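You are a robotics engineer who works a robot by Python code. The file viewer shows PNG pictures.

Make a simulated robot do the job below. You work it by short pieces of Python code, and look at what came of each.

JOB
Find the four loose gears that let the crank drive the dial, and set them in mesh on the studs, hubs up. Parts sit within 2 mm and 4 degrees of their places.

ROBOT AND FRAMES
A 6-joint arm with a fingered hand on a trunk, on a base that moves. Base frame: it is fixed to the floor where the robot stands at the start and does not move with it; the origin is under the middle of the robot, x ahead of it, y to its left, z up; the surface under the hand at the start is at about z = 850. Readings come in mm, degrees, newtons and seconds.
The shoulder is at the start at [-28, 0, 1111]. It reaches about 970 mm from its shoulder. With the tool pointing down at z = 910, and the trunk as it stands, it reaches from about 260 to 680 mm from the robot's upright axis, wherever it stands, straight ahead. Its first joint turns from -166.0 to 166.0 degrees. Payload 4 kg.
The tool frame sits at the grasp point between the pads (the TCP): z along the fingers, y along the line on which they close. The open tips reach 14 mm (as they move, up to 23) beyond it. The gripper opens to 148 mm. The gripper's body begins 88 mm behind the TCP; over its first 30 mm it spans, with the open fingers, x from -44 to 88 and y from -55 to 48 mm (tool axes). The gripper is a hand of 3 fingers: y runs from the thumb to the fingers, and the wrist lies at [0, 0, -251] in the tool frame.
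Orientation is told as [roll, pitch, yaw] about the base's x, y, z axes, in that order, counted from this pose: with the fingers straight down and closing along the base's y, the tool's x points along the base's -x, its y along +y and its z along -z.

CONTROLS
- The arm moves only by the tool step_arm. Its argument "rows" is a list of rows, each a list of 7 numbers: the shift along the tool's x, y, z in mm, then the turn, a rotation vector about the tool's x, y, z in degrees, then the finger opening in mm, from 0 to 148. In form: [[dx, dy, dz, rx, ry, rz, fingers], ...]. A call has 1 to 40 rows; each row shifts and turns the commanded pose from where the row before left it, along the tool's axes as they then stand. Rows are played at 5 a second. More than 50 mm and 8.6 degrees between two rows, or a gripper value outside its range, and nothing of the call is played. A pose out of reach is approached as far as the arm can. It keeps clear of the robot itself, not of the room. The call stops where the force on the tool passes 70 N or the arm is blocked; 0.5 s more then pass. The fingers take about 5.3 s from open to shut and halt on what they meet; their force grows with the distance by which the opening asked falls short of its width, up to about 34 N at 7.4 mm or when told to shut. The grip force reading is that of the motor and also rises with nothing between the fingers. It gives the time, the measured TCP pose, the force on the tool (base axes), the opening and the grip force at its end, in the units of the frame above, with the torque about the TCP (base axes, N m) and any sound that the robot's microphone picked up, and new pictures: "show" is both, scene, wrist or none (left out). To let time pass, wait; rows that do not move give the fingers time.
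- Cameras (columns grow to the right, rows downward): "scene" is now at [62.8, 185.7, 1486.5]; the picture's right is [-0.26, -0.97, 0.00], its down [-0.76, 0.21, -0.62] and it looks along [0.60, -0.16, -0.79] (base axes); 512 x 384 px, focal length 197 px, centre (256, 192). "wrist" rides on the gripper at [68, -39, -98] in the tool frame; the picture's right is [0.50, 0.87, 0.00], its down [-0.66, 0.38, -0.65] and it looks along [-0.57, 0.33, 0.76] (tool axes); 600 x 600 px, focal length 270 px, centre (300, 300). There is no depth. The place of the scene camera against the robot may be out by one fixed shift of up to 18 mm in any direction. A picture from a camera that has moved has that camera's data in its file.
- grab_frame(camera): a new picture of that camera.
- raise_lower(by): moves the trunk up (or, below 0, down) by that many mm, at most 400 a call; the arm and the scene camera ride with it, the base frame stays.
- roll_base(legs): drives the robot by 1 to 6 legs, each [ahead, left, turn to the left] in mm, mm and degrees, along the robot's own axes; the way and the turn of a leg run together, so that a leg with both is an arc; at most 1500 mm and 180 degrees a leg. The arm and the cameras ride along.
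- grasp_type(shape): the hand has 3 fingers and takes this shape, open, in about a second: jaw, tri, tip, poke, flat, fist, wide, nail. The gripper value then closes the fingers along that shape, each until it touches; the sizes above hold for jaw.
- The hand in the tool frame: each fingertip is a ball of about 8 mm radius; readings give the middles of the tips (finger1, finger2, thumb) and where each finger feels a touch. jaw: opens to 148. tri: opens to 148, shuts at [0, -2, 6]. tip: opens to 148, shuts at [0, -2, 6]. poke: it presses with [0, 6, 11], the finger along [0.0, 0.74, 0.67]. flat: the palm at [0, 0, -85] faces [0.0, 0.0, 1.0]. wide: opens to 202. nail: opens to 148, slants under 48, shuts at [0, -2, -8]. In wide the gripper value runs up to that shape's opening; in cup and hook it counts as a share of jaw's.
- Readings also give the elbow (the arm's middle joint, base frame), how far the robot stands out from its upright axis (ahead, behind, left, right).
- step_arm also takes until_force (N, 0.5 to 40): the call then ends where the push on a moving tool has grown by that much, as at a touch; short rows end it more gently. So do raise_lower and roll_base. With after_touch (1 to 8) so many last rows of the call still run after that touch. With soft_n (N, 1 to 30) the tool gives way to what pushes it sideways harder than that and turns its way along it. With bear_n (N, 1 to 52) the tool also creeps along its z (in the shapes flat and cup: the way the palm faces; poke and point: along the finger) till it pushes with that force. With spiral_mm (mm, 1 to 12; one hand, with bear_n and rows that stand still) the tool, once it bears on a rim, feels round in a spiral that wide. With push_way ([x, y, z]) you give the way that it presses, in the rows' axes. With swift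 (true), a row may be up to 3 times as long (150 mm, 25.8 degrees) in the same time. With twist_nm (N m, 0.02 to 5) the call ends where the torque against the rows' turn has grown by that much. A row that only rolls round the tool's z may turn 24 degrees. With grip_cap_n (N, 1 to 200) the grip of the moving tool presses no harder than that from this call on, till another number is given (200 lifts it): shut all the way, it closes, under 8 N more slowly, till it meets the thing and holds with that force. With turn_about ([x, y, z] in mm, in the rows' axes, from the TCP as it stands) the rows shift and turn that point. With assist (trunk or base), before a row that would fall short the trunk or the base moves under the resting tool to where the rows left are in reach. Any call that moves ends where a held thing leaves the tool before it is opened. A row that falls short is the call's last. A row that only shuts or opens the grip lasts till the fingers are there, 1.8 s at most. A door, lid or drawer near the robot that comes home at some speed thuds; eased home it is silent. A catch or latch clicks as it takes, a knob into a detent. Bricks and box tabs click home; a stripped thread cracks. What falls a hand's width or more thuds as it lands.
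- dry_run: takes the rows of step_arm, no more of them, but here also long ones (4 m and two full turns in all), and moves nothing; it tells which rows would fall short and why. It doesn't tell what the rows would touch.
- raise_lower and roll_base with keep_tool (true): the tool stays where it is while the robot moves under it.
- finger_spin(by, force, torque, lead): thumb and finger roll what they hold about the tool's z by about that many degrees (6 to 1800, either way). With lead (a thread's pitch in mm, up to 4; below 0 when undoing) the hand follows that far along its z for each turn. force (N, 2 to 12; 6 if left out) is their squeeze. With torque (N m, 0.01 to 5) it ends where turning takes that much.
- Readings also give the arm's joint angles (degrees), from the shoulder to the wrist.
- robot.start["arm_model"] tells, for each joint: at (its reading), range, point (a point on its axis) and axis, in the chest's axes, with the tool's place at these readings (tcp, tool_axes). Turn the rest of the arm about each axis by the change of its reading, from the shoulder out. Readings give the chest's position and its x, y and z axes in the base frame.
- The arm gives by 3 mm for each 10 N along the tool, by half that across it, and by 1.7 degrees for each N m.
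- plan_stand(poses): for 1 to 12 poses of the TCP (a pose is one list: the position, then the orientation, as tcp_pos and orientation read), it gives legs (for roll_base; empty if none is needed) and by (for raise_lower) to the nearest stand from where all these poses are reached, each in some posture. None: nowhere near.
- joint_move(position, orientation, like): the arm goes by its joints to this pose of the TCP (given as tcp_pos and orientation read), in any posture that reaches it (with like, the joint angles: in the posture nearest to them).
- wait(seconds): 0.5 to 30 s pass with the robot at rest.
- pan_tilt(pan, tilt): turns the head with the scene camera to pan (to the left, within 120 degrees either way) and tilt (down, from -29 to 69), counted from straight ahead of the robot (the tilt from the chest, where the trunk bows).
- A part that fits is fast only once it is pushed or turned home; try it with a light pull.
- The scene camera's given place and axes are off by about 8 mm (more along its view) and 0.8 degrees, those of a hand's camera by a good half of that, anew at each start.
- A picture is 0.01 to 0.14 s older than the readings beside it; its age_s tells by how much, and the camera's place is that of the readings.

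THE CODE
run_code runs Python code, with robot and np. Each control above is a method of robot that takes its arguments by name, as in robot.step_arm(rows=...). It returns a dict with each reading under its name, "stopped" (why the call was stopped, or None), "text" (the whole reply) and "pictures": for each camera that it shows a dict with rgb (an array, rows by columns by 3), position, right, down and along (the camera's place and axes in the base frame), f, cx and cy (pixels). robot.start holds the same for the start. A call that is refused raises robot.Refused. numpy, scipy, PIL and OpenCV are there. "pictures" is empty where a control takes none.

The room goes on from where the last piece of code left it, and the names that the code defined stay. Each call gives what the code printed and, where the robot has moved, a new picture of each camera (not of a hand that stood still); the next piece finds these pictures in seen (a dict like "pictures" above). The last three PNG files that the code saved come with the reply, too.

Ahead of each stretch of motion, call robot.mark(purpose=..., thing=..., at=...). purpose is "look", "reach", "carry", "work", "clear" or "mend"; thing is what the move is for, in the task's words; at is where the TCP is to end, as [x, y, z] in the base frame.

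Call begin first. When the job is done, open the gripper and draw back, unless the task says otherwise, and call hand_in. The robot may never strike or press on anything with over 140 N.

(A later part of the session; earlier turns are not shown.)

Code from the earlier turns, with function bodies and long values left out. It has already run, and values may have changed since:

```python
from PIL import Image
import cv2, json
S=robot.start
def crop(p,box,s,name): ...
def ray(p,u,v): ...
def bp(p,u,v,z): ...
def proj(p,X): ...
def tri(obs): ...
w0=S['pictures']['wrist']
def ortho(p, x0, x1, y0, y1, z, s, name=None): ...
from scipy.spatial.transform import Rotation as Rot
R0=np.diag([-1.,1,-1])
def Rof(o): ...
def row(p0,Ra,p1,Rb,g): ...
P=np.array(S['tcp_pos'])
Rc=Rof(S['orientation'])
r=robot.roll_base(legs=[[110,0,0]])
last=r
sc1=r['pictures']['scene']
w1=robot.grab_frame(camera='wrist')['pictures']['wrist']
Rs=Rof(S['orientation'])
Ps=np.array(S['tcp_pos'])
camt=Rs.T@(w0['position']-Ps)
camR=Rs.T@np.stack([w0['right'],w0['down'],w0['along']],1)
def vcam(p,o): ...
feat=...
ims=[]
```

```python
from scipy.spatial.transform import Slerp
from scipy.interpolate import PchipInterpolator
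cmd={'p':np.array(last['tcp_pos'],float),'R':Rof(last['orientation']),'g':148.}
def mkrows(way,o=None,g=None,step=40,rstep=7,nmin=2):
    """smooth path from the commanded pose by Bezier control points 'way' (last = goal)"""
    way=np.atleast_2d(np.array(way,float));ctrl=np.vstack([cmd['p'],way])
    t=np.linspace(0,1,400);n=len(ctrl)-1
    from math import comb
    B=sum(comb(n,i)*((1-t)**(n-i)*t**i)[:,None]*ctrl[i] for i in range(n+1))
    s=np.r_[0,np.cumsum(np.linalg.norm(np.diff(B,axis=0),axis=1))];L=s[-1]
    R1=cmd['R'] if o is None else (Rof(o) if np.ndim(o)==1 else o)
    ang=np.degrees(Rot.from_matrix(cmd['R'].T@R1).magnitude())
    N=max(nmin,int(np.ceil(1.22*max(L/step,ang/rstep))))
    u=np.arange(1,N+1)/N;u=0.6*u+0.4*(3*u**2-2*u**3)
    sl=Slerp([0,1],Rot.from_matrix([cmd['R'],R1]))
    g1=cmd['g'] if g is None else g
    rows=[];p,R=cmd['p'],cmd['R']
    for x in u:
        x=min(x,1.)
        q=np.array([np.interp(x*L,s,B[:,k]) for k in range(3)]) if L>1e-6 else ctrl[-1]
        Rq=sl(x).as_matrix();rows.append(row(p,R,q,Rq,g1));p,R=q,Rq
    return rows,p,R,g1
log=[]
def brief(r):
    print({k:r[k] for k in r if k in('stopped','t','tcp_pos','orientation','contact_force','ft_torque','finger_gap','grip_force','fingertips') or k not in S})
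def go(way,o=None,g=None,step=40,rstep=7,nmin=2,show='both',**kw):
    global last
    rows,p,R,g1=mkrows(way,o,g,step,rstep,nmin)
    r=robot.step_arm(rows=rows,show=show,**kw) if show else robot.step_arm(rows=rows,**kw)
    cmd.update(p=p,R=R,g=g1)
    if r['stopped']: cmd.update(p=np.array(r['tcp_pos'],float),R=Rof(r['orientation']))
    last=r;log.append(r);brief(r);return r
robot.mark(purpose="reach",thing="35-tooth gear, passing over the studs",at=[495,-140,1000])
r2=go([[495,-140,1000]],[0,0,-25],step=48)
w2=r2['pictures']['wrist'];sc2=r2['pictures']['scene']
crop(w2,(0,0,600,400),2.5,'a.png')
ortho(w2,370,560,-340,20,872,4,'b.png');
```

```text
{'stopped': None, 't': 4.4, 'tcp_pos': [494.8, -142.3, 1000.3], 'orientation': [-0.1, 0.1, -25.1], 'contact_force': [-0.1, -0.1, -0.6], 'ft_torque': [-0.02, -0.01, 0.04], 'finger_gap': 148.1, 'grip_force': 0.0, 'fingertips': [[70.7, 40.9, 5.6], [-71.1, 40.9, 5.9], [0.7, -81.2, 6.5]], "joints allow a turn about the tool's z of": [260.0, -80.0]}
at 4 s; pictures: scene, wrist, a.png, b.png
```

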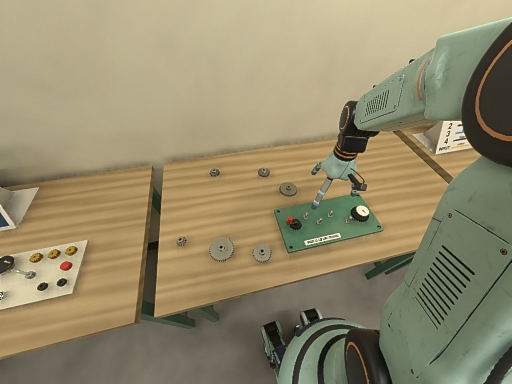

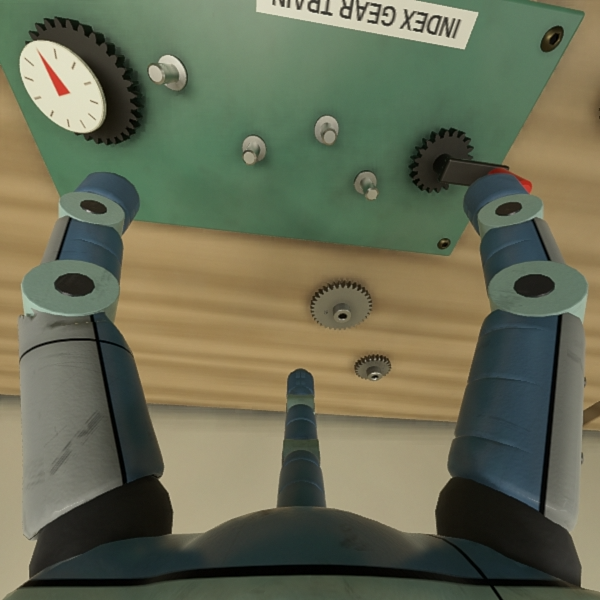

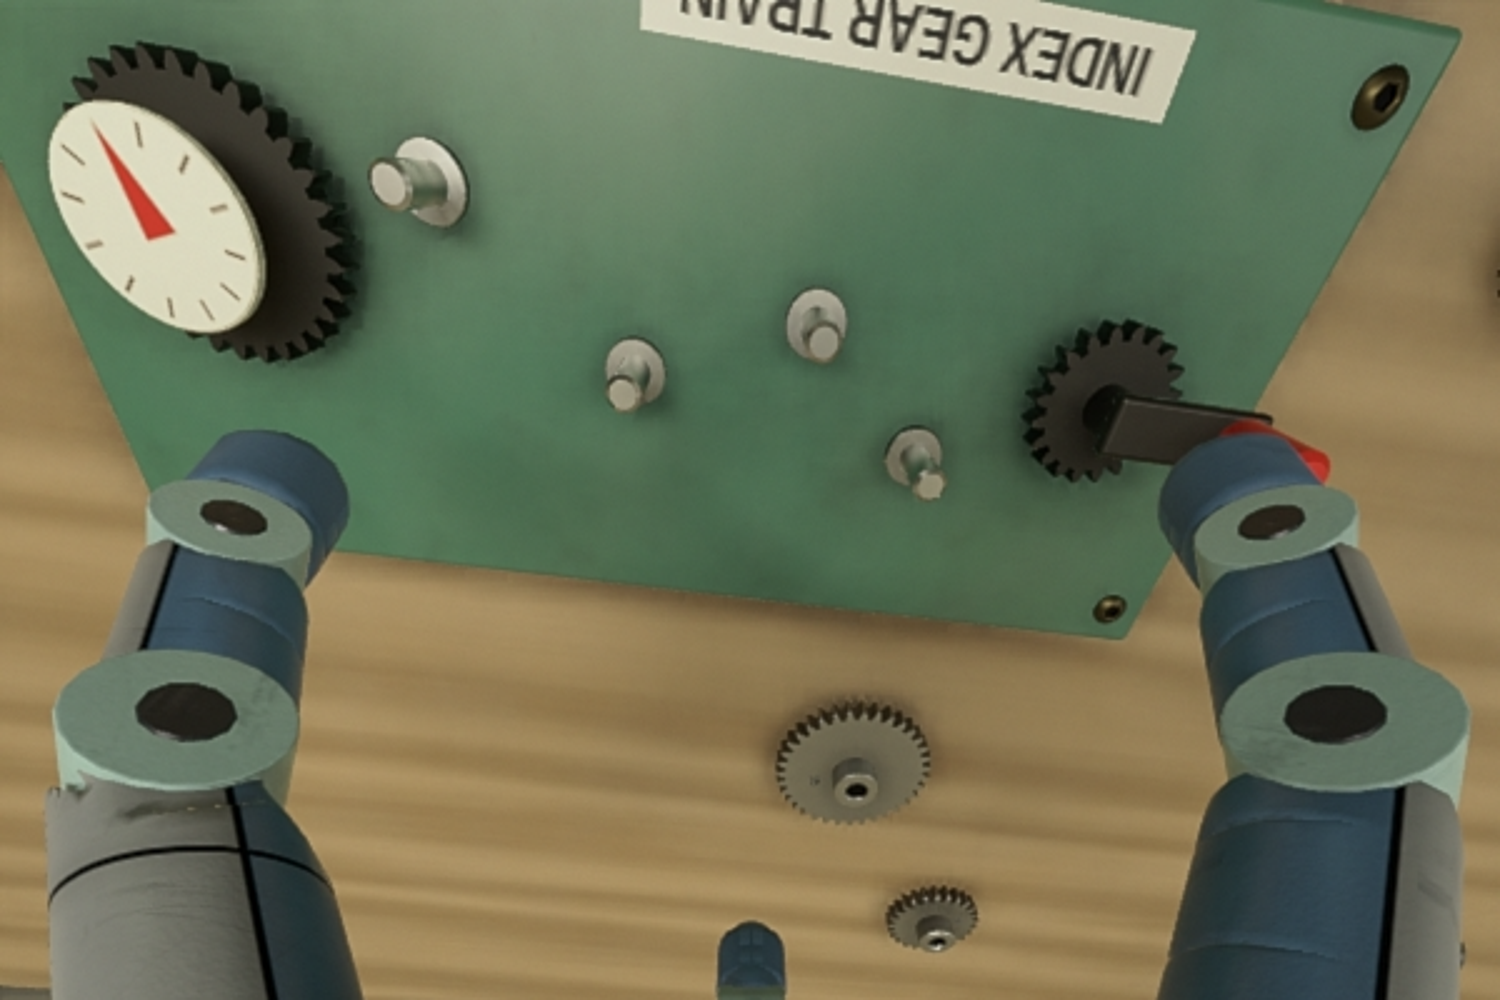

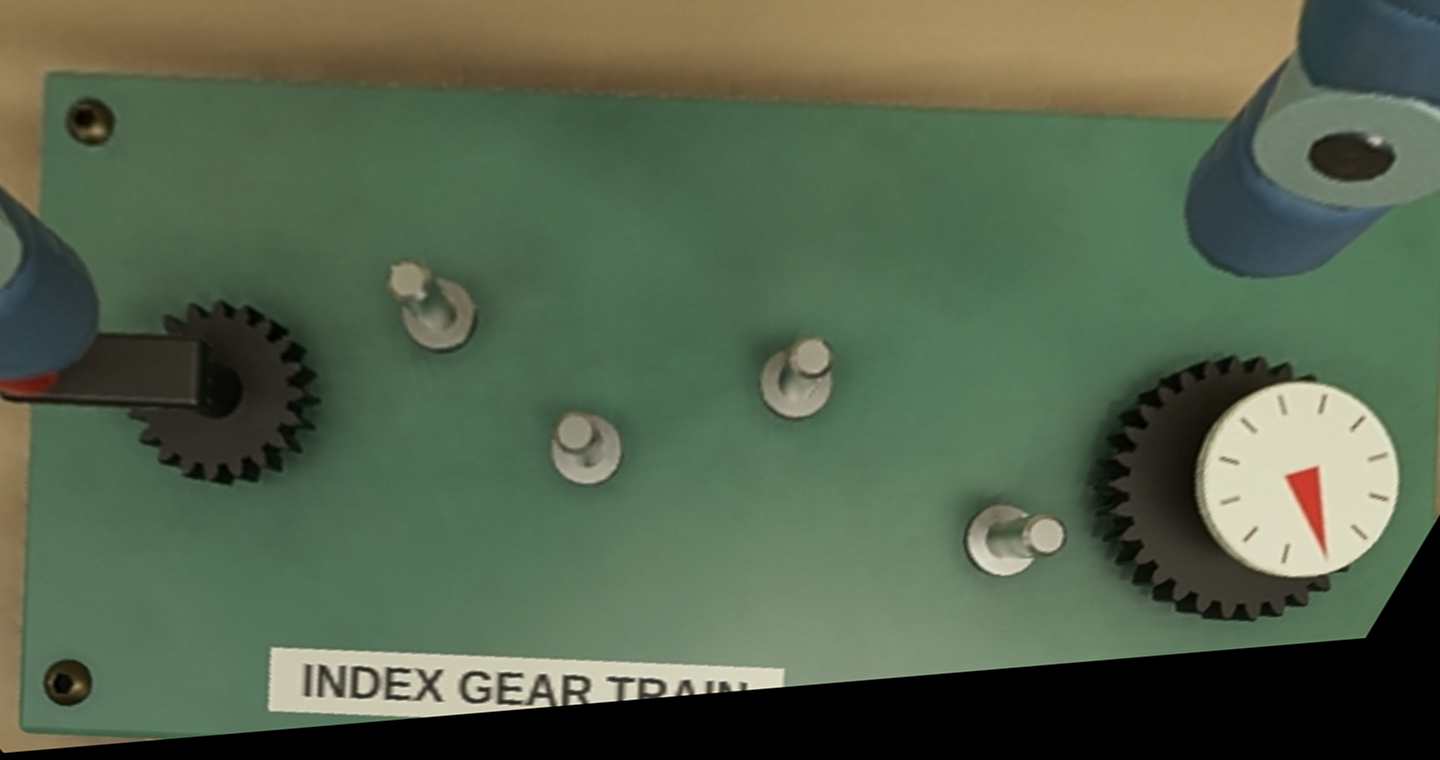

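```python
from scipy.ndimage import map_coordinates, gaussian_filter
from scipy.optimize import minimize, least_squares
for rr,w in ((S,w0),(r,w1),(r2,w2)):
    R=Rof(rr['orientation']);print(R.T@(w['position']-np.array(rr['tcp_pos'])),Rot.from_matrix((R@camR).T@np.stack([w['right'],w['down'],w['along']],1)).as_rotvec(degrees=True),w['position'])
def gear_outline(N,ph):
    # involute, module 2
    rp=N;rb=rp*np.cos(np.radians(20));inv=lambda a:np.tan(a)-a
    rs=np.array([rp-2.5,rp-1.2,rp,rp+1,rp+2]);hw=(np.pi/2-0.15)/N+inv(np.radians(20))-inv(np.arccos(np.minimum(1,rb/rs)))
    a=np.r_[-hw,hw[::-1]];rr=np.r_[rs,rs[::-1]]
    A=(np.radians(ph)+2*np.pi*np.arange(N)[:,None]/N+a).ravel();Rr=np.tile(rr,N)
    return np.stack([Rr*np.cos(A),Rr*np.sin(A)],1)
def oview(p,c,h,s=10,gam=1,gears=(),circles=()):
    im=ortho(p,c[0]-h,c[0]+h,c[1]-h,c[1]+h,c[2],s)
    im=np.ascontiguousarray((255*(im/255.)**gam).astype(np.uint8))
    im=cv2.resize(im,(int(2*h*s),int(2*h*s)))
    o=np.array(p['position'])
    def draw(X,col):
        X=o+(X-o)*((c[2]-o[2])/(X[:,2:3]-o[2]))
        uv=np.stack([(c[1]+h-X[:,1])*s-.5,(c[0]+h-X[:,0])*s-.5],1)
        cv2.polylines(im,[np.round(uv*16).astype(np.int32)],True,col,1,cv2.LINE_AA,4)
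    for N,x,y,z,ph in gears:
        q=gear_outline(N,ph)+[x,y];draw(np.c_[q,np.full(len(q),z)],(255,0,0))
    for x,y,z,rr in circles:
        a=np.linspace(0,2*np.pi,60);draw(np.stack([x+rr*np.cos(a),y+rr*np.sin(a),z+0*a],1),(0,0,255))
    return im
def save(ims,n): Image.fromarray(np.hstack(ims) if isinstance(ims,list) else ims).save(n)
save([oview(w2,[460.5,-38,881],36,10,.5),oview(w2,[437.5,-283,881],36,10,.5)],'a.png')
save([oview(w2,[630,-76,860],45,8),oview(w2,[749,-5,860],45,8)],'b.png')
crop(sc2,(400,100,512,180),8,'c.png')
```

```text
[ 69.  -38.7 -98.3] [-0.  0.  0.] [ 249.9  232.  1258. ]
[ 69.47 -39.78 -99.6 ] [0.12 0.08 0.23] [ 358.9  230.9 1259.3]
[ 69.49 -39.6  -99.41] [-0.   -0.03  0.21] [ 415.3 -148.6 1099.9]
at 4 s; pictures: a.png, b.png, c.png
```

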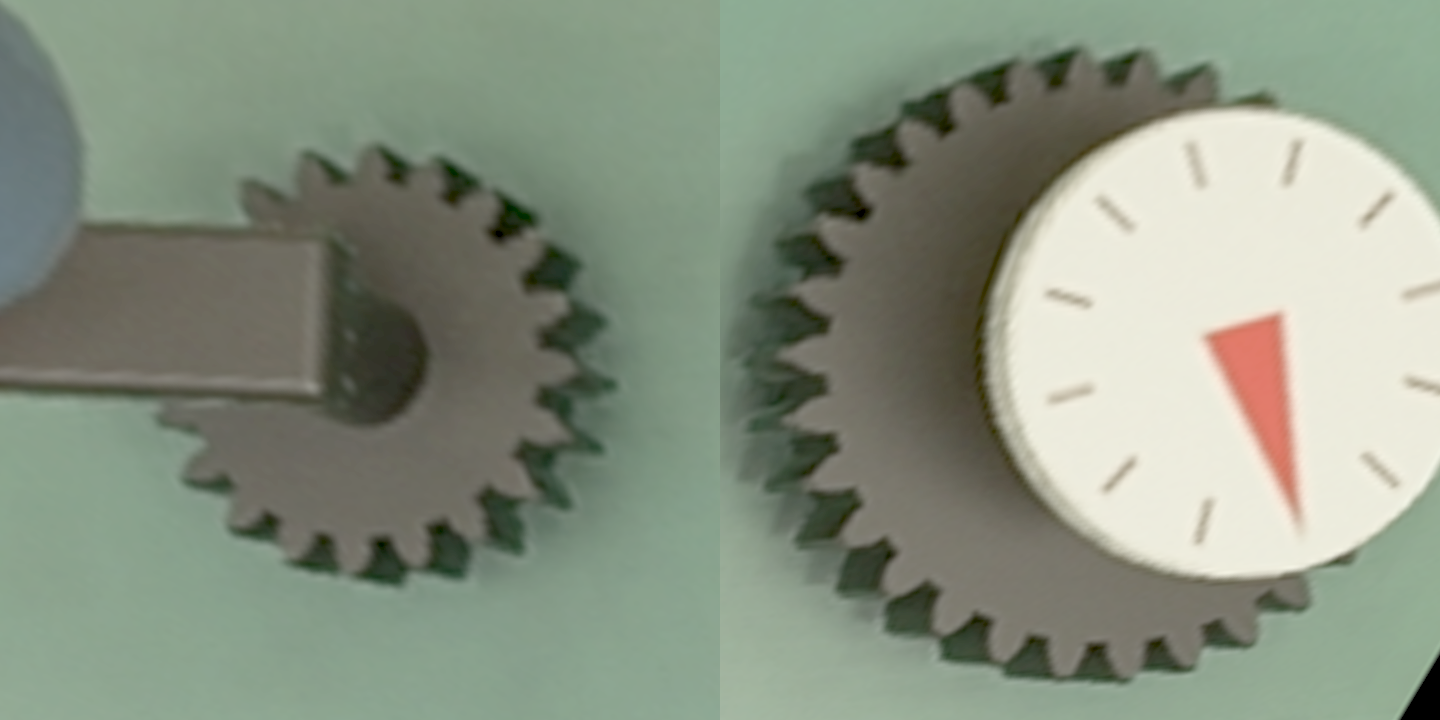

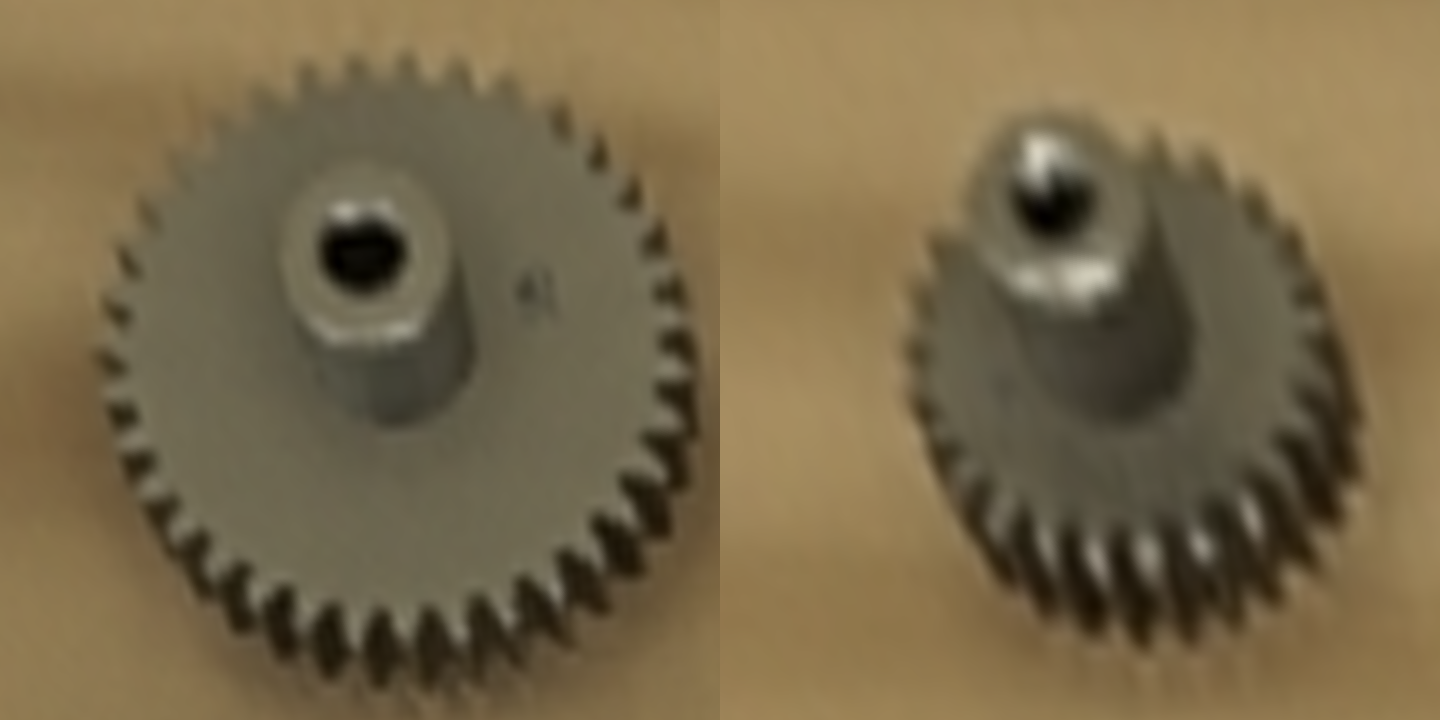

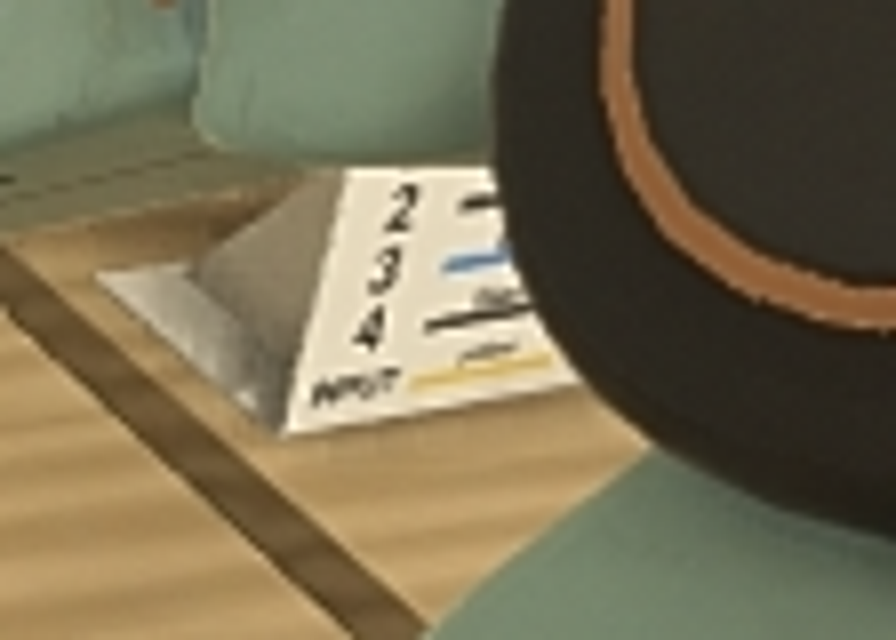

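```python
GP=dict(T=8.,H=14.,rh=10.,rb=5.,tip=1.8,root=-2.5,wt=0.5,wp=1.35,wr=1.8)
def gear_outline(N,ph,G=None):
    G=G or GP
    rs=np.array([N+G['root'],N,N+G['tip']]);hw=np.array([G['wr'],G['wp'],G['wt']])/rs
    a=np.r_[-hw,hw[::-1]];rr=np.r_[rs,rs[::-1]]
    A=(np.radians(ph)+2*np.pi*np.arange(N)[:,None]/N+a).ravel();Rr=np.tile(rr,N)
    return np.stack([Rr*np.cos(A),Rr*np.sin(A)],1)
_a=np.linspace(0,2*np.pi,48,endpoint=False);UC=np.stack([np.cos(_a),np.sin(_a)],1)
def render(p,N,q,box,SS=6,hub=True):
    Rt=Rot.from_rotvec([q.get('tx',0),q.get('ty',0),0],degrees=True).as_matrix();c=np.array([q['x'],q['y'],q['z']])
    W,Hh=box[2]-box[0],box[3]-box[1]
    def P(xy,z): return np.round(((proj(p,np.c_[xy,np.full(len(xy),z)]@Rt.T+c)-box[:2])*SS-.5)*16).astype(np.int32)
    L=np.zeros((Hh*SS,W*SS),np.uint8);o=gear_outline(N,q['ph'],q)
    t,b=P(o,0),P(o,-q['T'])
    for i in range(len(o)): cv2.fillConvexPoly(L,np.array([t[i-1],t[i],b[i],b[i-1]]),1,8,4)
    cv2.fillPoly(L,[t],2,8,4)
    if hub:
        cv2.fillConvexPoly(L,cv2.convexHull(np.vstack([P(UC*q['rh'],0),P(UC*q['rh'],q['H'])])),3,8,4)
        cv2.fillPoly(L,[P(UC*q['rh'],q['H'])],4,8,4);cv2.fillPoly(L,[P(UC*q['rb'],q['H'])],5,8,4)
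    return np.stack([cv2.GaussianBlur(cv2.resize((L==k).astype(np.float32),(W,Hh),interpolation=cv2.INTER_AREA),(0,0),0.55) for k in range(6 if hub else 3)],-1)
def fitgear(p,N,init,free=('x','y','z','ph'),hub=True,occ=None,scan=True,iters=8,SS=6,rin=0):
    q=dict(GP);q.update(tx=0.,ty=0.,ph=0.);q.update(init)
    def setup():
        ring=np.vstack([proj(p,np.c_[UC*(N+4)+[q['x'],q['y']],np.full(48,q['z']+dz)]) for dz in(0,-q['T'])]+[proj(p,np.c_[UC*12+[q['x'],q['y']],np.full(48,q['z']+q['H'])])])
        box=np.r_[np.maximum(0,ring.min(0)-2),np.minimum(p['rgb'].shape[1::-1],ring.max(0)+3)].astype(int)
        m=np.zeros(p['rgb'].shape[:2],np.uint8);cv2.fillConvexPoly(m,cv2.convexHull(ring.astype(np.int32)),1)
        if rin: cv2.fillPoly(m,[proj(p,np.c_[UC*rin+[q['x'],q['y']],np.full(48,q['z'])]).astype(np.int32)],0)
        if occ is not None: m[occ>0]=0
        m=m[box[1]:box[3],box[0]:box[2]]>0
        I=np.sqrt(p['rgb'][box[1]:box[3],box[0]:box[2]]/255.)*255
        v,u=np.nonzero(m);u=(u-u.mean())/u.std();v=(v-v.mean())/v.std()
        return box,m,I,np.stack([1+0*u,u,v,u*u,u*v,v*v],1)
    box,m,I,Bm=setup()
    def res(q):
        C=render(p,N,q,box,SS,hub)[m]
        A=np.hstack([C[:,k:k+1]*(Bm if k<3 else Bm[:,:3] if k==3 else Bm[:,:1]) for k in range(C.shape[1])])
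        co=np.linalg.solve(A.T@A+1e-3*np.eye(A.shape[1]),A.T@I[m]);return (I[m]-A@co).ravel()
    if scan:
        phs=np.arange(8)*360/N/8;q['ph']=phs[np.argmin([np.mean(res(dict(q,ph=a))**2) for a in phs])]
    st=lambda k:{'z':.4,'ph':10/N,'tx':.6,'ty':.6,'T':.5,'H':.4}.get(k,.15)
    for it in range(iters):
        if it==3: box,m,I,Bm=setup()
        r0=res(q);J=np.stack([(res({**q,k:q[k]+st(k)})-res({**q,k:q[k]-st(k)}))/2 for k in free],1)
        d=-np.linalg.solve(J.T@J+1e-4*np.diag(np.diag(J.T@J))+1e-6*np.eye(len(free)),J.T@r0)
        best=min([(np.mean(res(qq)**2),i,qq) for i,qq in enumerate([{**q,**{k:q[k]+s*st(k)*dd for k,dd in zip(free,d)}} for s in(0,.5,1,2,3)])])
        q=best[2]
        if best[1]==0 and it>3:break
    q['rms']=best[0]**.5;q['N']=N
    print(N,{k:round(float(q[k]),2) for k in list(dict.fromkeys(['x','y','z','ph']+list(free)))+['rms']});return q
def overlay(p,qs,pad=12,size=700,gam=.8):
    qs=qs if isinstance(qs,list) else [qs];cur=[]
    for q in qs:
        Rt=Rot.from_rotvec([q.get('tx',0),q.get('ty',0),0],degrees=True).as_matrix();c=np.array([q['x'],q['y'],q['z']])
        for xy,z in((gear_outline(q['N'],q['ph'],q),0),(UC*q['rh'],0),(UC*q['rh'],q['H']),(UC*q['rb'],q['H'])): cur.append(proj(p,np.c_[xy,np.full(len(xy),z)]@Rt.T+c))
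    al=np.vstack(cur);c=(al.min(0)+al.max(0))/2;h=int((al.max(0)-al.min(0)).max()/2+pad);o=(c-h).astype(int);s=size/(2*h)
    im=np.array(Image.fromarray((255*(p['rgb']/255.)**gam).astype(np.uint8)).crop((o[0],o[1],o[0]+2*h,o[1]+2*h)).resize((size,size),Image.BICUBIC))
    for uv in cur: cv2.polylines(im,[np.round(((uv-o)*s-.5)*16).astype(np.int32)],True,(255,0,0),1,cv2.LINE_AA,4)
    return im
import time;t0=time.time()
allf=('x','y','ph','T','H','rh','rb','tip','root','wt','wp','wr')
qa=fitgear(w1,30,dict(x=399,y=103,z=860));qa=fitgear(w1,30,qa,allf,scan=False)
qb=fitgear(w1,40,dict(x=448,y=229,z=860));qb=fitgear(w1,40,qb,allf,scan=False)
qc=fitgear(w2,35,dict(x=632,y=-80,z=860));qc=fitgear(w2,35,qc,allf,scan=False)
qd=fitgear(w0,30,dict(x=399,y=103,z=860));qe=fitgear(w0,40,dict(x=448,y=229,z=860))
print(time.time()-t0)
save([overlay(w1,qa,size=600),overlay(w1,qb,size=600),overlay(w2,qc,size=600)],'a.png')
```

```text
30 {'x': 397.48, 'y': 101.61, 'z': 859.77, 'ph': -4.31, 'rms': 9.9}
30 {'x': 397.64, 'y': 101.25, 'z': 859.77, 'ph': -4.08, 'T': 8.21, 'H': 11.8, 'rh': 10.26, 'rb': 5.04, 'tip': 1.75, 'root': -2.08, 'wt': 0.49, 'wp': 1.67, 'wr': 2.11, 'rms': 8.29}
40 {'x': 446.56, 'y': 228.1, 'z': 858.72, 'ph': 5.66, 'rms': 5.32}
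40 {'x': 446.86, 'y': 228.14, 'z': 858.72, 'ph': 5.66, 'T': 7.18, 'H': 10.86, 'rh': 9.95, 'rb': 4.89, 'tip': 1.79, 'root': -1.96, 'wt': 0.64, 'wp': 1.76, 'wr': 2.07, 'rms': 4.51}
35 {'x': 631.51, 'y': -80.28, 'z': 860.0, 'ph': 7.71, 'rms': 10.39}
35 {'x': 631.91, 'y': -80.12, 'z': 860.0, 'ph': 7.77, 'T': 9.42, 'H': 11.56, 'rh': 10.54, 'rb': 4.31, 'tip': 2.5, 'root': -1.9, 'wt': 0.62, 'wp': 1.79, 'wr': 1.9, 'rms': 6.78}
30 {'x': 399.23, 'y': 102.84, 'z': 861.68, 'ph': 8.06, 'rms': 8.05}
40 {'x': 448.64, 'y': 228.71, 'z': 859.5, 'ph': 5.86, 'rms': 6.0}
1.8713486194610596
at 4 s; pictures: a.png
```

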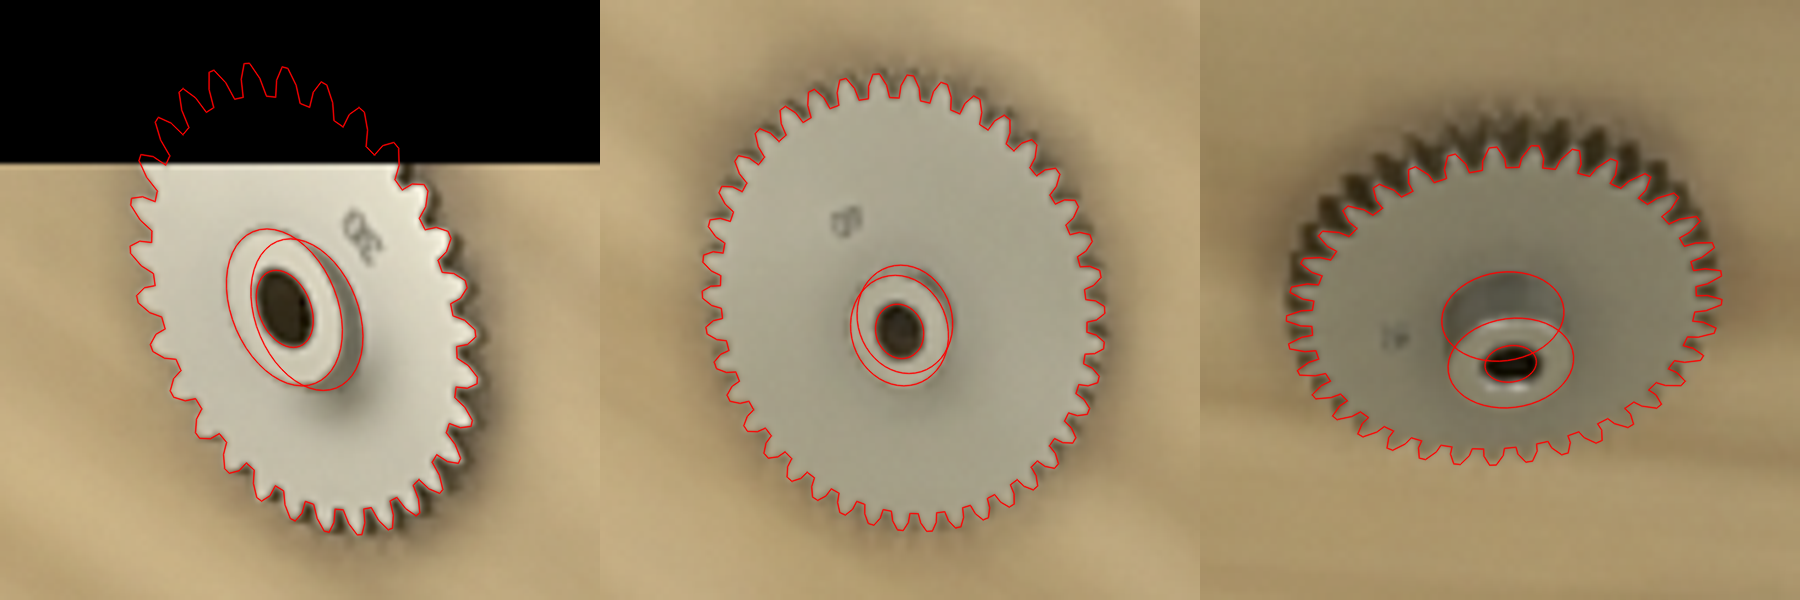

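```python
GP.update(T=9.5,H=12.,rh=10.1,rb=4.8,tip=1.9,root=-2.1,wt=.55,wp=1.6,wr=2.0)
def polymask(polys,shape=(600,600)):
    m=np.zeros(shape,np.uint8)
    for P_ in polys: cv2.fillPoly(m,[np.array(P_,np.int32)],1)
    return m
occ=polymask([[(436,150),(520,150),(520,210),(436,190)]])
occ|=cv2.dilate((w2['rgb'].min(2)>150).astype(np.uint8),np.ones((11,11),np.uint8))
qcr=fitgear(w2,20,dict(x=460.5,y=-38.5,z=879),hub=False,occ=occ,rin=13)
qcr2=fitgear(w2,20,qcr,('x','y','ph','T','tip','root','wt','wp','wr'),hub=False,occ=occ,rin=13,scan=False)
occ|=polymask([proj(w2,np.c_[UC*25+[439.3,-299.3],np.full(48,881)])])
qdi=fitgear(w2,30,dict(x=437.5,y=-284.5,z=879),hub=False,occ=occ,rin=22)
qdi2=fitgear(w2,30,qdi,('x','y','ph','T','tip','root','wt','wp','wr'),hub=False,occ=occ,rin=22,scan=False)
q35=fitgear(w2,35,dict(x=632,y=-80,z=860))
q25=fitgear(w2,25,dict(x=752,y=-9,z=860),('x','y','ph'))
q15=fitgear(w1,15,dict(x=510,y=357,z=859),('x','y','ph'))
save([overlay(w2,qcr,size=450,gam=.5),overlay(w2,qdi,size=450,gam=.5),overlay(w2,q25,size=450),overlay(w1,q15,size=450)],'a.png')
st={k:np.array([560-v/4,20-u/4,872.]) for k,(u,v) in dict(s1=(440,314),s2=(587,448),s3=(796,382),s4=(1002,540)).items()}
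save([oview(w2,c,20,11) for c in st.values()],'b.png');print(st)
```

```text
20 {'x': 460.93, 'y': -37.18, 'z': 879.24, 'ph': 15.61, 'rms': 6.08}
20 {'x': 460.91, 'y': -37.24, 'z': 879.24, 'ph': 15.63, 'T': 9.11, 'tip': 1.97, 'root': -2.02, 'wt': 0.32, 'wp': 1.64, 'wr': 1.86, 'rms': 5.88}
30 {'x': 437.09, 'y': -285.73, 'z': 880.77, 'ph': 4.13, 'rms': 7.84}
30 {'x': 437.08, 'y': -285.71, 'z': 880.77, 'ph': 4.12, 'T': 9.28, 'tip': 1.93, 'root': -2.04, 'wt': 0.33, 'wp': 1.64, 'wr': 1.98, 'rms': 7.65}
35 {'x': 631.05, 'y': -80.41, 'z': 860.81, 'ph': 7.74, 'rms': 7.33}
25 {'x': 750.65, 'y': -9.26, 'z': 860.0, 'ph': 2.7, 'rms': 12.94}
15 {'x': 511.03, 'y': 357.46, 'z': 859.0, 'ph': 4.85, 'rms': 6.62}
{'s1': array([481.5, -90. , 872. ]), 's2': array([ 448.  , -126.75,  872.  ]), 's3': array([ 464.5, -179. ,  872. ]), 's4': array([ 425. , -230.5,  872. ])}
at 4 s; pictures: a.png, b.png
```

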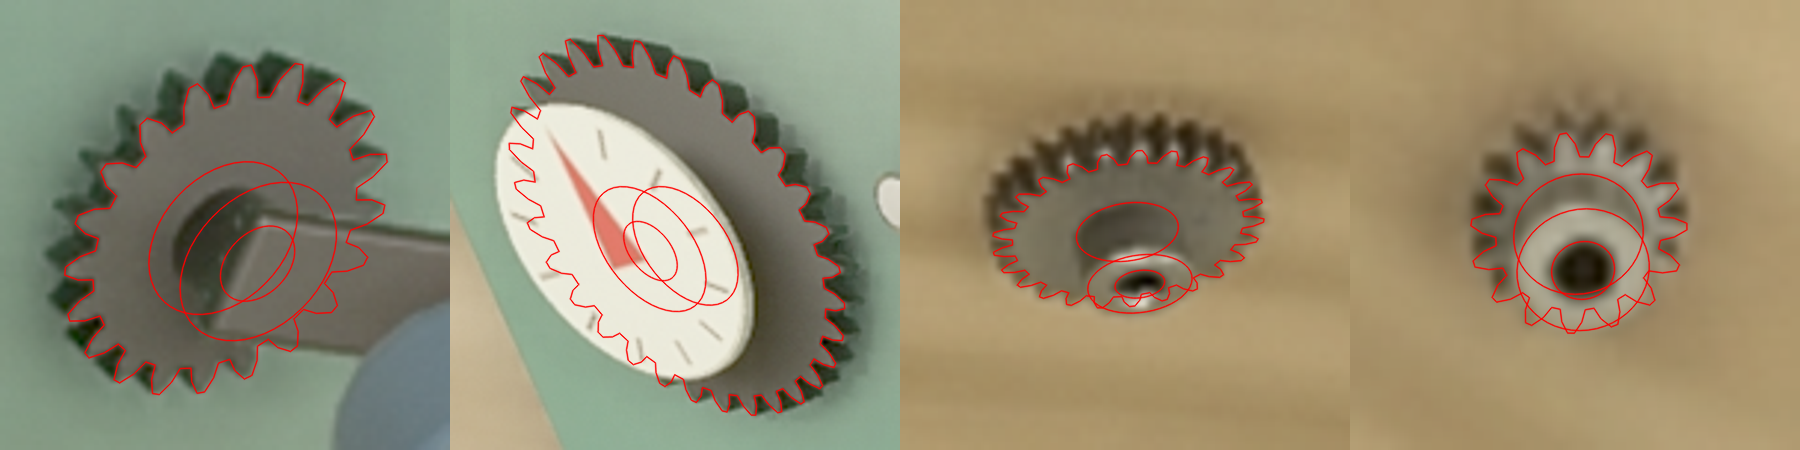

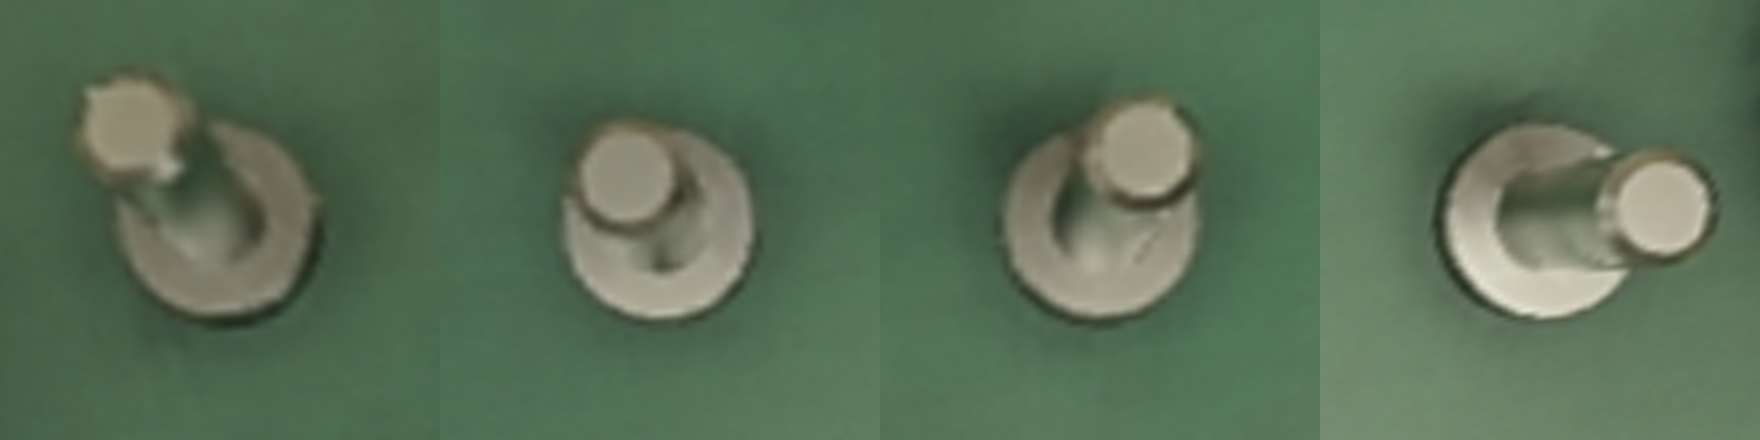

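```python
robot.mark(purpose="reach",thing="35-tooth gear",at=[631,-80,920])
r3=go([[600,-95,985],[631,-80.4,920]],[0,0,-10],g=48,nmin=14)
w3=r3['pictures']['wrist'];print(r3['text'])
crop(w3,(130,130,470,470),3,'a.png')
```

```text
{'stopped': None, 't': 7.6, 'tcp_pos': [630.3, -80.3, 920.5], 'orientation': [-0.1, -0.2, -10.0], 'contact_force': [-0.1, 0.7, 0.3], 'ft_torque': [0.0, -0.01, 0.0], 'finger_gap': 47.5, 'grip_force': 0.0, 'fingertips': [[27.9, 16.1, 6.2], [-28.2, 16.2, 6.8], [-0.2, -31.9, 5.2]], "joints allow a turn about the tool's z of": [260.0, -80.0]}
t: 7.6
tcp_pos: [630.3, -80.3, 920.5]
orientation: [-0.1, -0.2, -10.0]
contact_force: [-0.1, 0.7, 0.3]
ft_torque: [0.0, -0.01, 0.0]
finger_gap: 47.5
grip_force: 0.0
shape: jaw
fingertips: [[27.9, 16.1, 6.2], [-28.2, 16.2, 6.8], [-0.2, -31.9, 5.2]]
joint angles: [8.6, 31.7, 0.0, 91.7, 1.6, 48.2, -89.5]
elbow: [348.5, -34.3, 1376.2]
joints allow a turn about the tool's z of: [260.0, -80.0]
trunk travel left (down, up): [-262.0, 55.0]
robot x, y, heading: [108.3, -1.2, -0.1]
stands out: [589.0, 287.0, 351.0, 260.0]
chest position: [51.5, 0.5, 1114.3]
chest axes: [[0.9894, 0.001, -0.1451], [-0.0011, 1.0, 0.0], [0.1451, 0.0002, 0.9894]]
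head pan, tilt: [-15.2, 51.8]
at 8 s; pictures: scene, wrist, a.png
```

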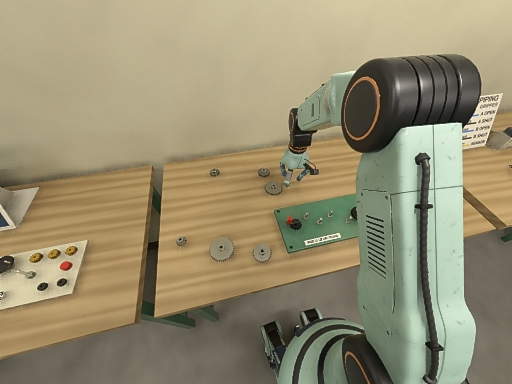

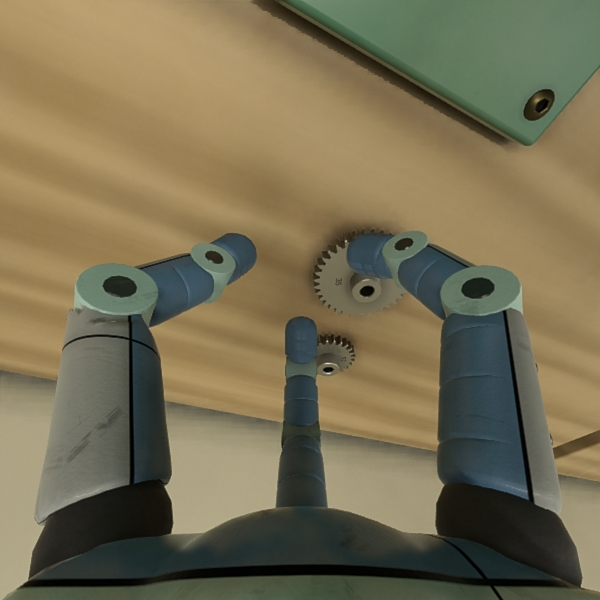

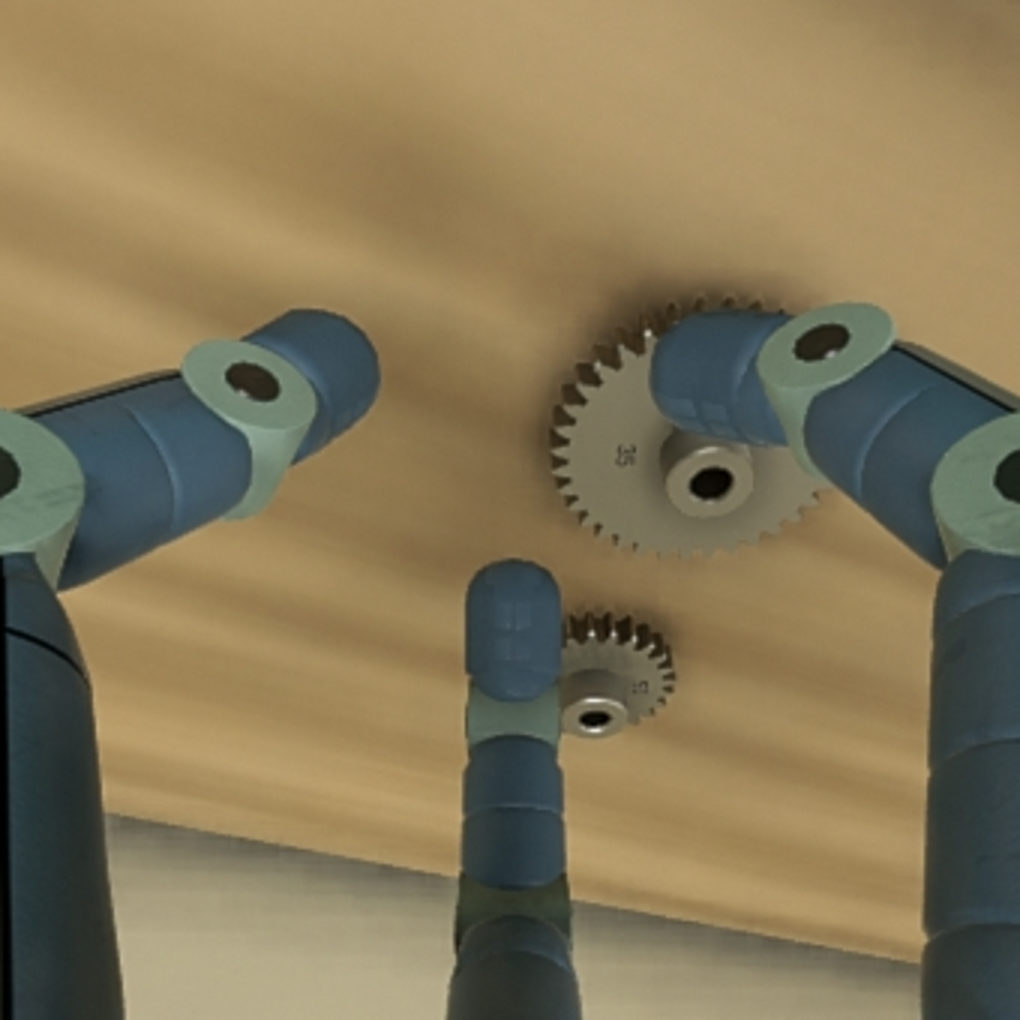

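```python
w3b=robot.grab_frame(camera='wrist')['pictures']['wrist'];sc3=robot.grab_frame(camera='scene')['pictures']['scene']
occ3=polymask([[(343,240),(358,230),(425,225),(470,265),(445,325),(395,283),(350,278)],[(280,312),(321,312),(321,400),(280,400)]])
c=bp(w3b,130+709/3,130+483/3,872);print(c)
q35=fitgear(w3b,35,dict(x=c[0],y=c[1],z=860),occ=occ3)
q35a=fitgear(w3,35,dict(x=c[0],y=c[1],z=860),occ=occ3)
q25=fitgear(w3b,25,dict(x=750,y=-9,z=860),('x','y','ph'),occ=occ3)
save([overlay(w3b,q35),overlay(w3b,q25)],'a.png')
save(np.vstack([ortho(sc2,330,850,-360,420,860,1.4),ortho(sc3,330,850,-360,420,860,1.4)]),'b.png')
print(bp(w3b,539,104,868),bp(w2,444,243.5,868))
```

```text
[652.54 -19.81 872.  ]
35 {'x': 651.4, 'y': -20.28, 'z': 861.81, 'ph': 1.45, 'rms': 6.16}
35 {'x': 651.28, 'y': -20.35, 'z': 861.98, 'ph': 1.46, 'rms': 6.28}
25 {'x': 749.25, 'y': -6.45, 'z': 860.0, 'ph': 15.89, 'rms': 13.9}
[529.52   2.43 868.  ] [531.1   -0.05 868.  ]
at 8 s; pictures: a.png, b.png
```

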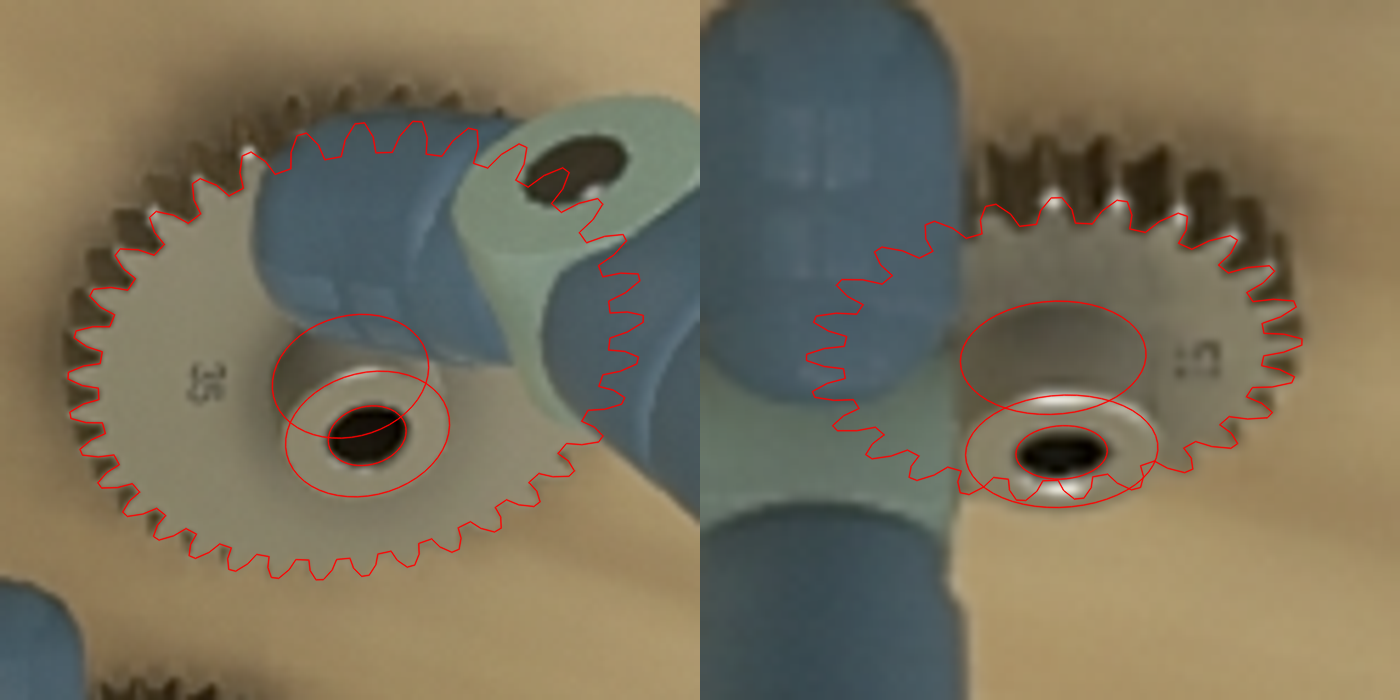

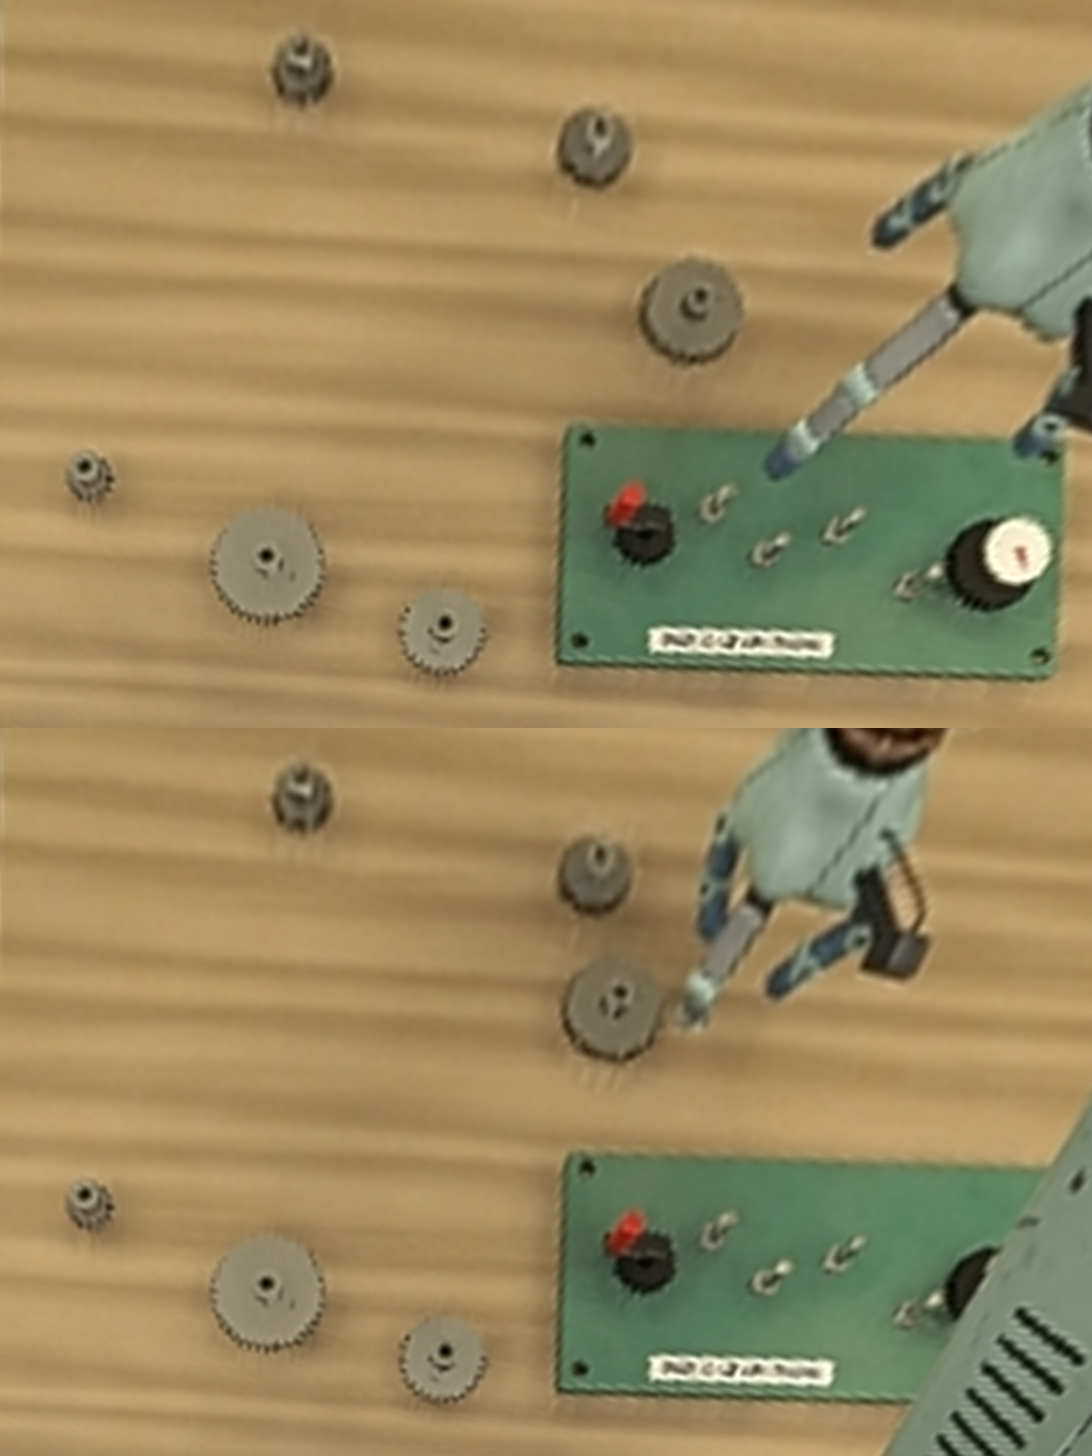

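```python
def tipview(r,w,box=(190,200,410,380),s=5):
    R=Rof(r['orientation']);P_=np.array(r['tcp_pos'])
    im=np.array(Image.fromarray(w['rgb']).crop(box).resize((int((box[2]-box[0])*s),int((box[3]-box[1])*s)),Image.BICUBIC))
    for t in r['fingertips']:
        X=P_+R@np.array(t);d=X-w['position'];d/=np.linalg.norm(d);a=np.cross(d,[0,0,1]);a/=np.linalg.norm(a);b=np.cross(d,a)
        uv=proj(w,X+8*(UC[:,:1]*a+UC[:,1:]*b));cv2.polylines(im,[np.round(((uv-box[:2])*s)*16).astype(np.int32)],True,(255,0,0),1,cv2.LINE_AA,4)
    print(R.T@(w['position']-P_),Rot.from_matrix((R@camR).T@np.stack([w['right'],w['down'],w['along']],1)).as_rotvec(degrees=True))
    return im
save(tipview(r3,w3),'a.png');save(tipview(r2,w2,(50,150,550,420),3),'b.png')
g=robot.grab_frame(camera='wrist');print(g.keys(),g['pictures']['wrist']['position'],w3['position'],w3b['position'])
```

```text
[  69.72  -38.12 -101.28] [0.01 0.08 0.16]
[ 69.49 -39.6  -99.41] [-0.   -0.03  0.21]
dict_keys(['stopped', 'text', 'taken', 'pictures']) [ 554.7 -105.5 1021.6] [ 554.7 -105.5 1021.6] [ 554.7 -105.5 1021.6]
at 8 s; pictures: a.png, b.png
```

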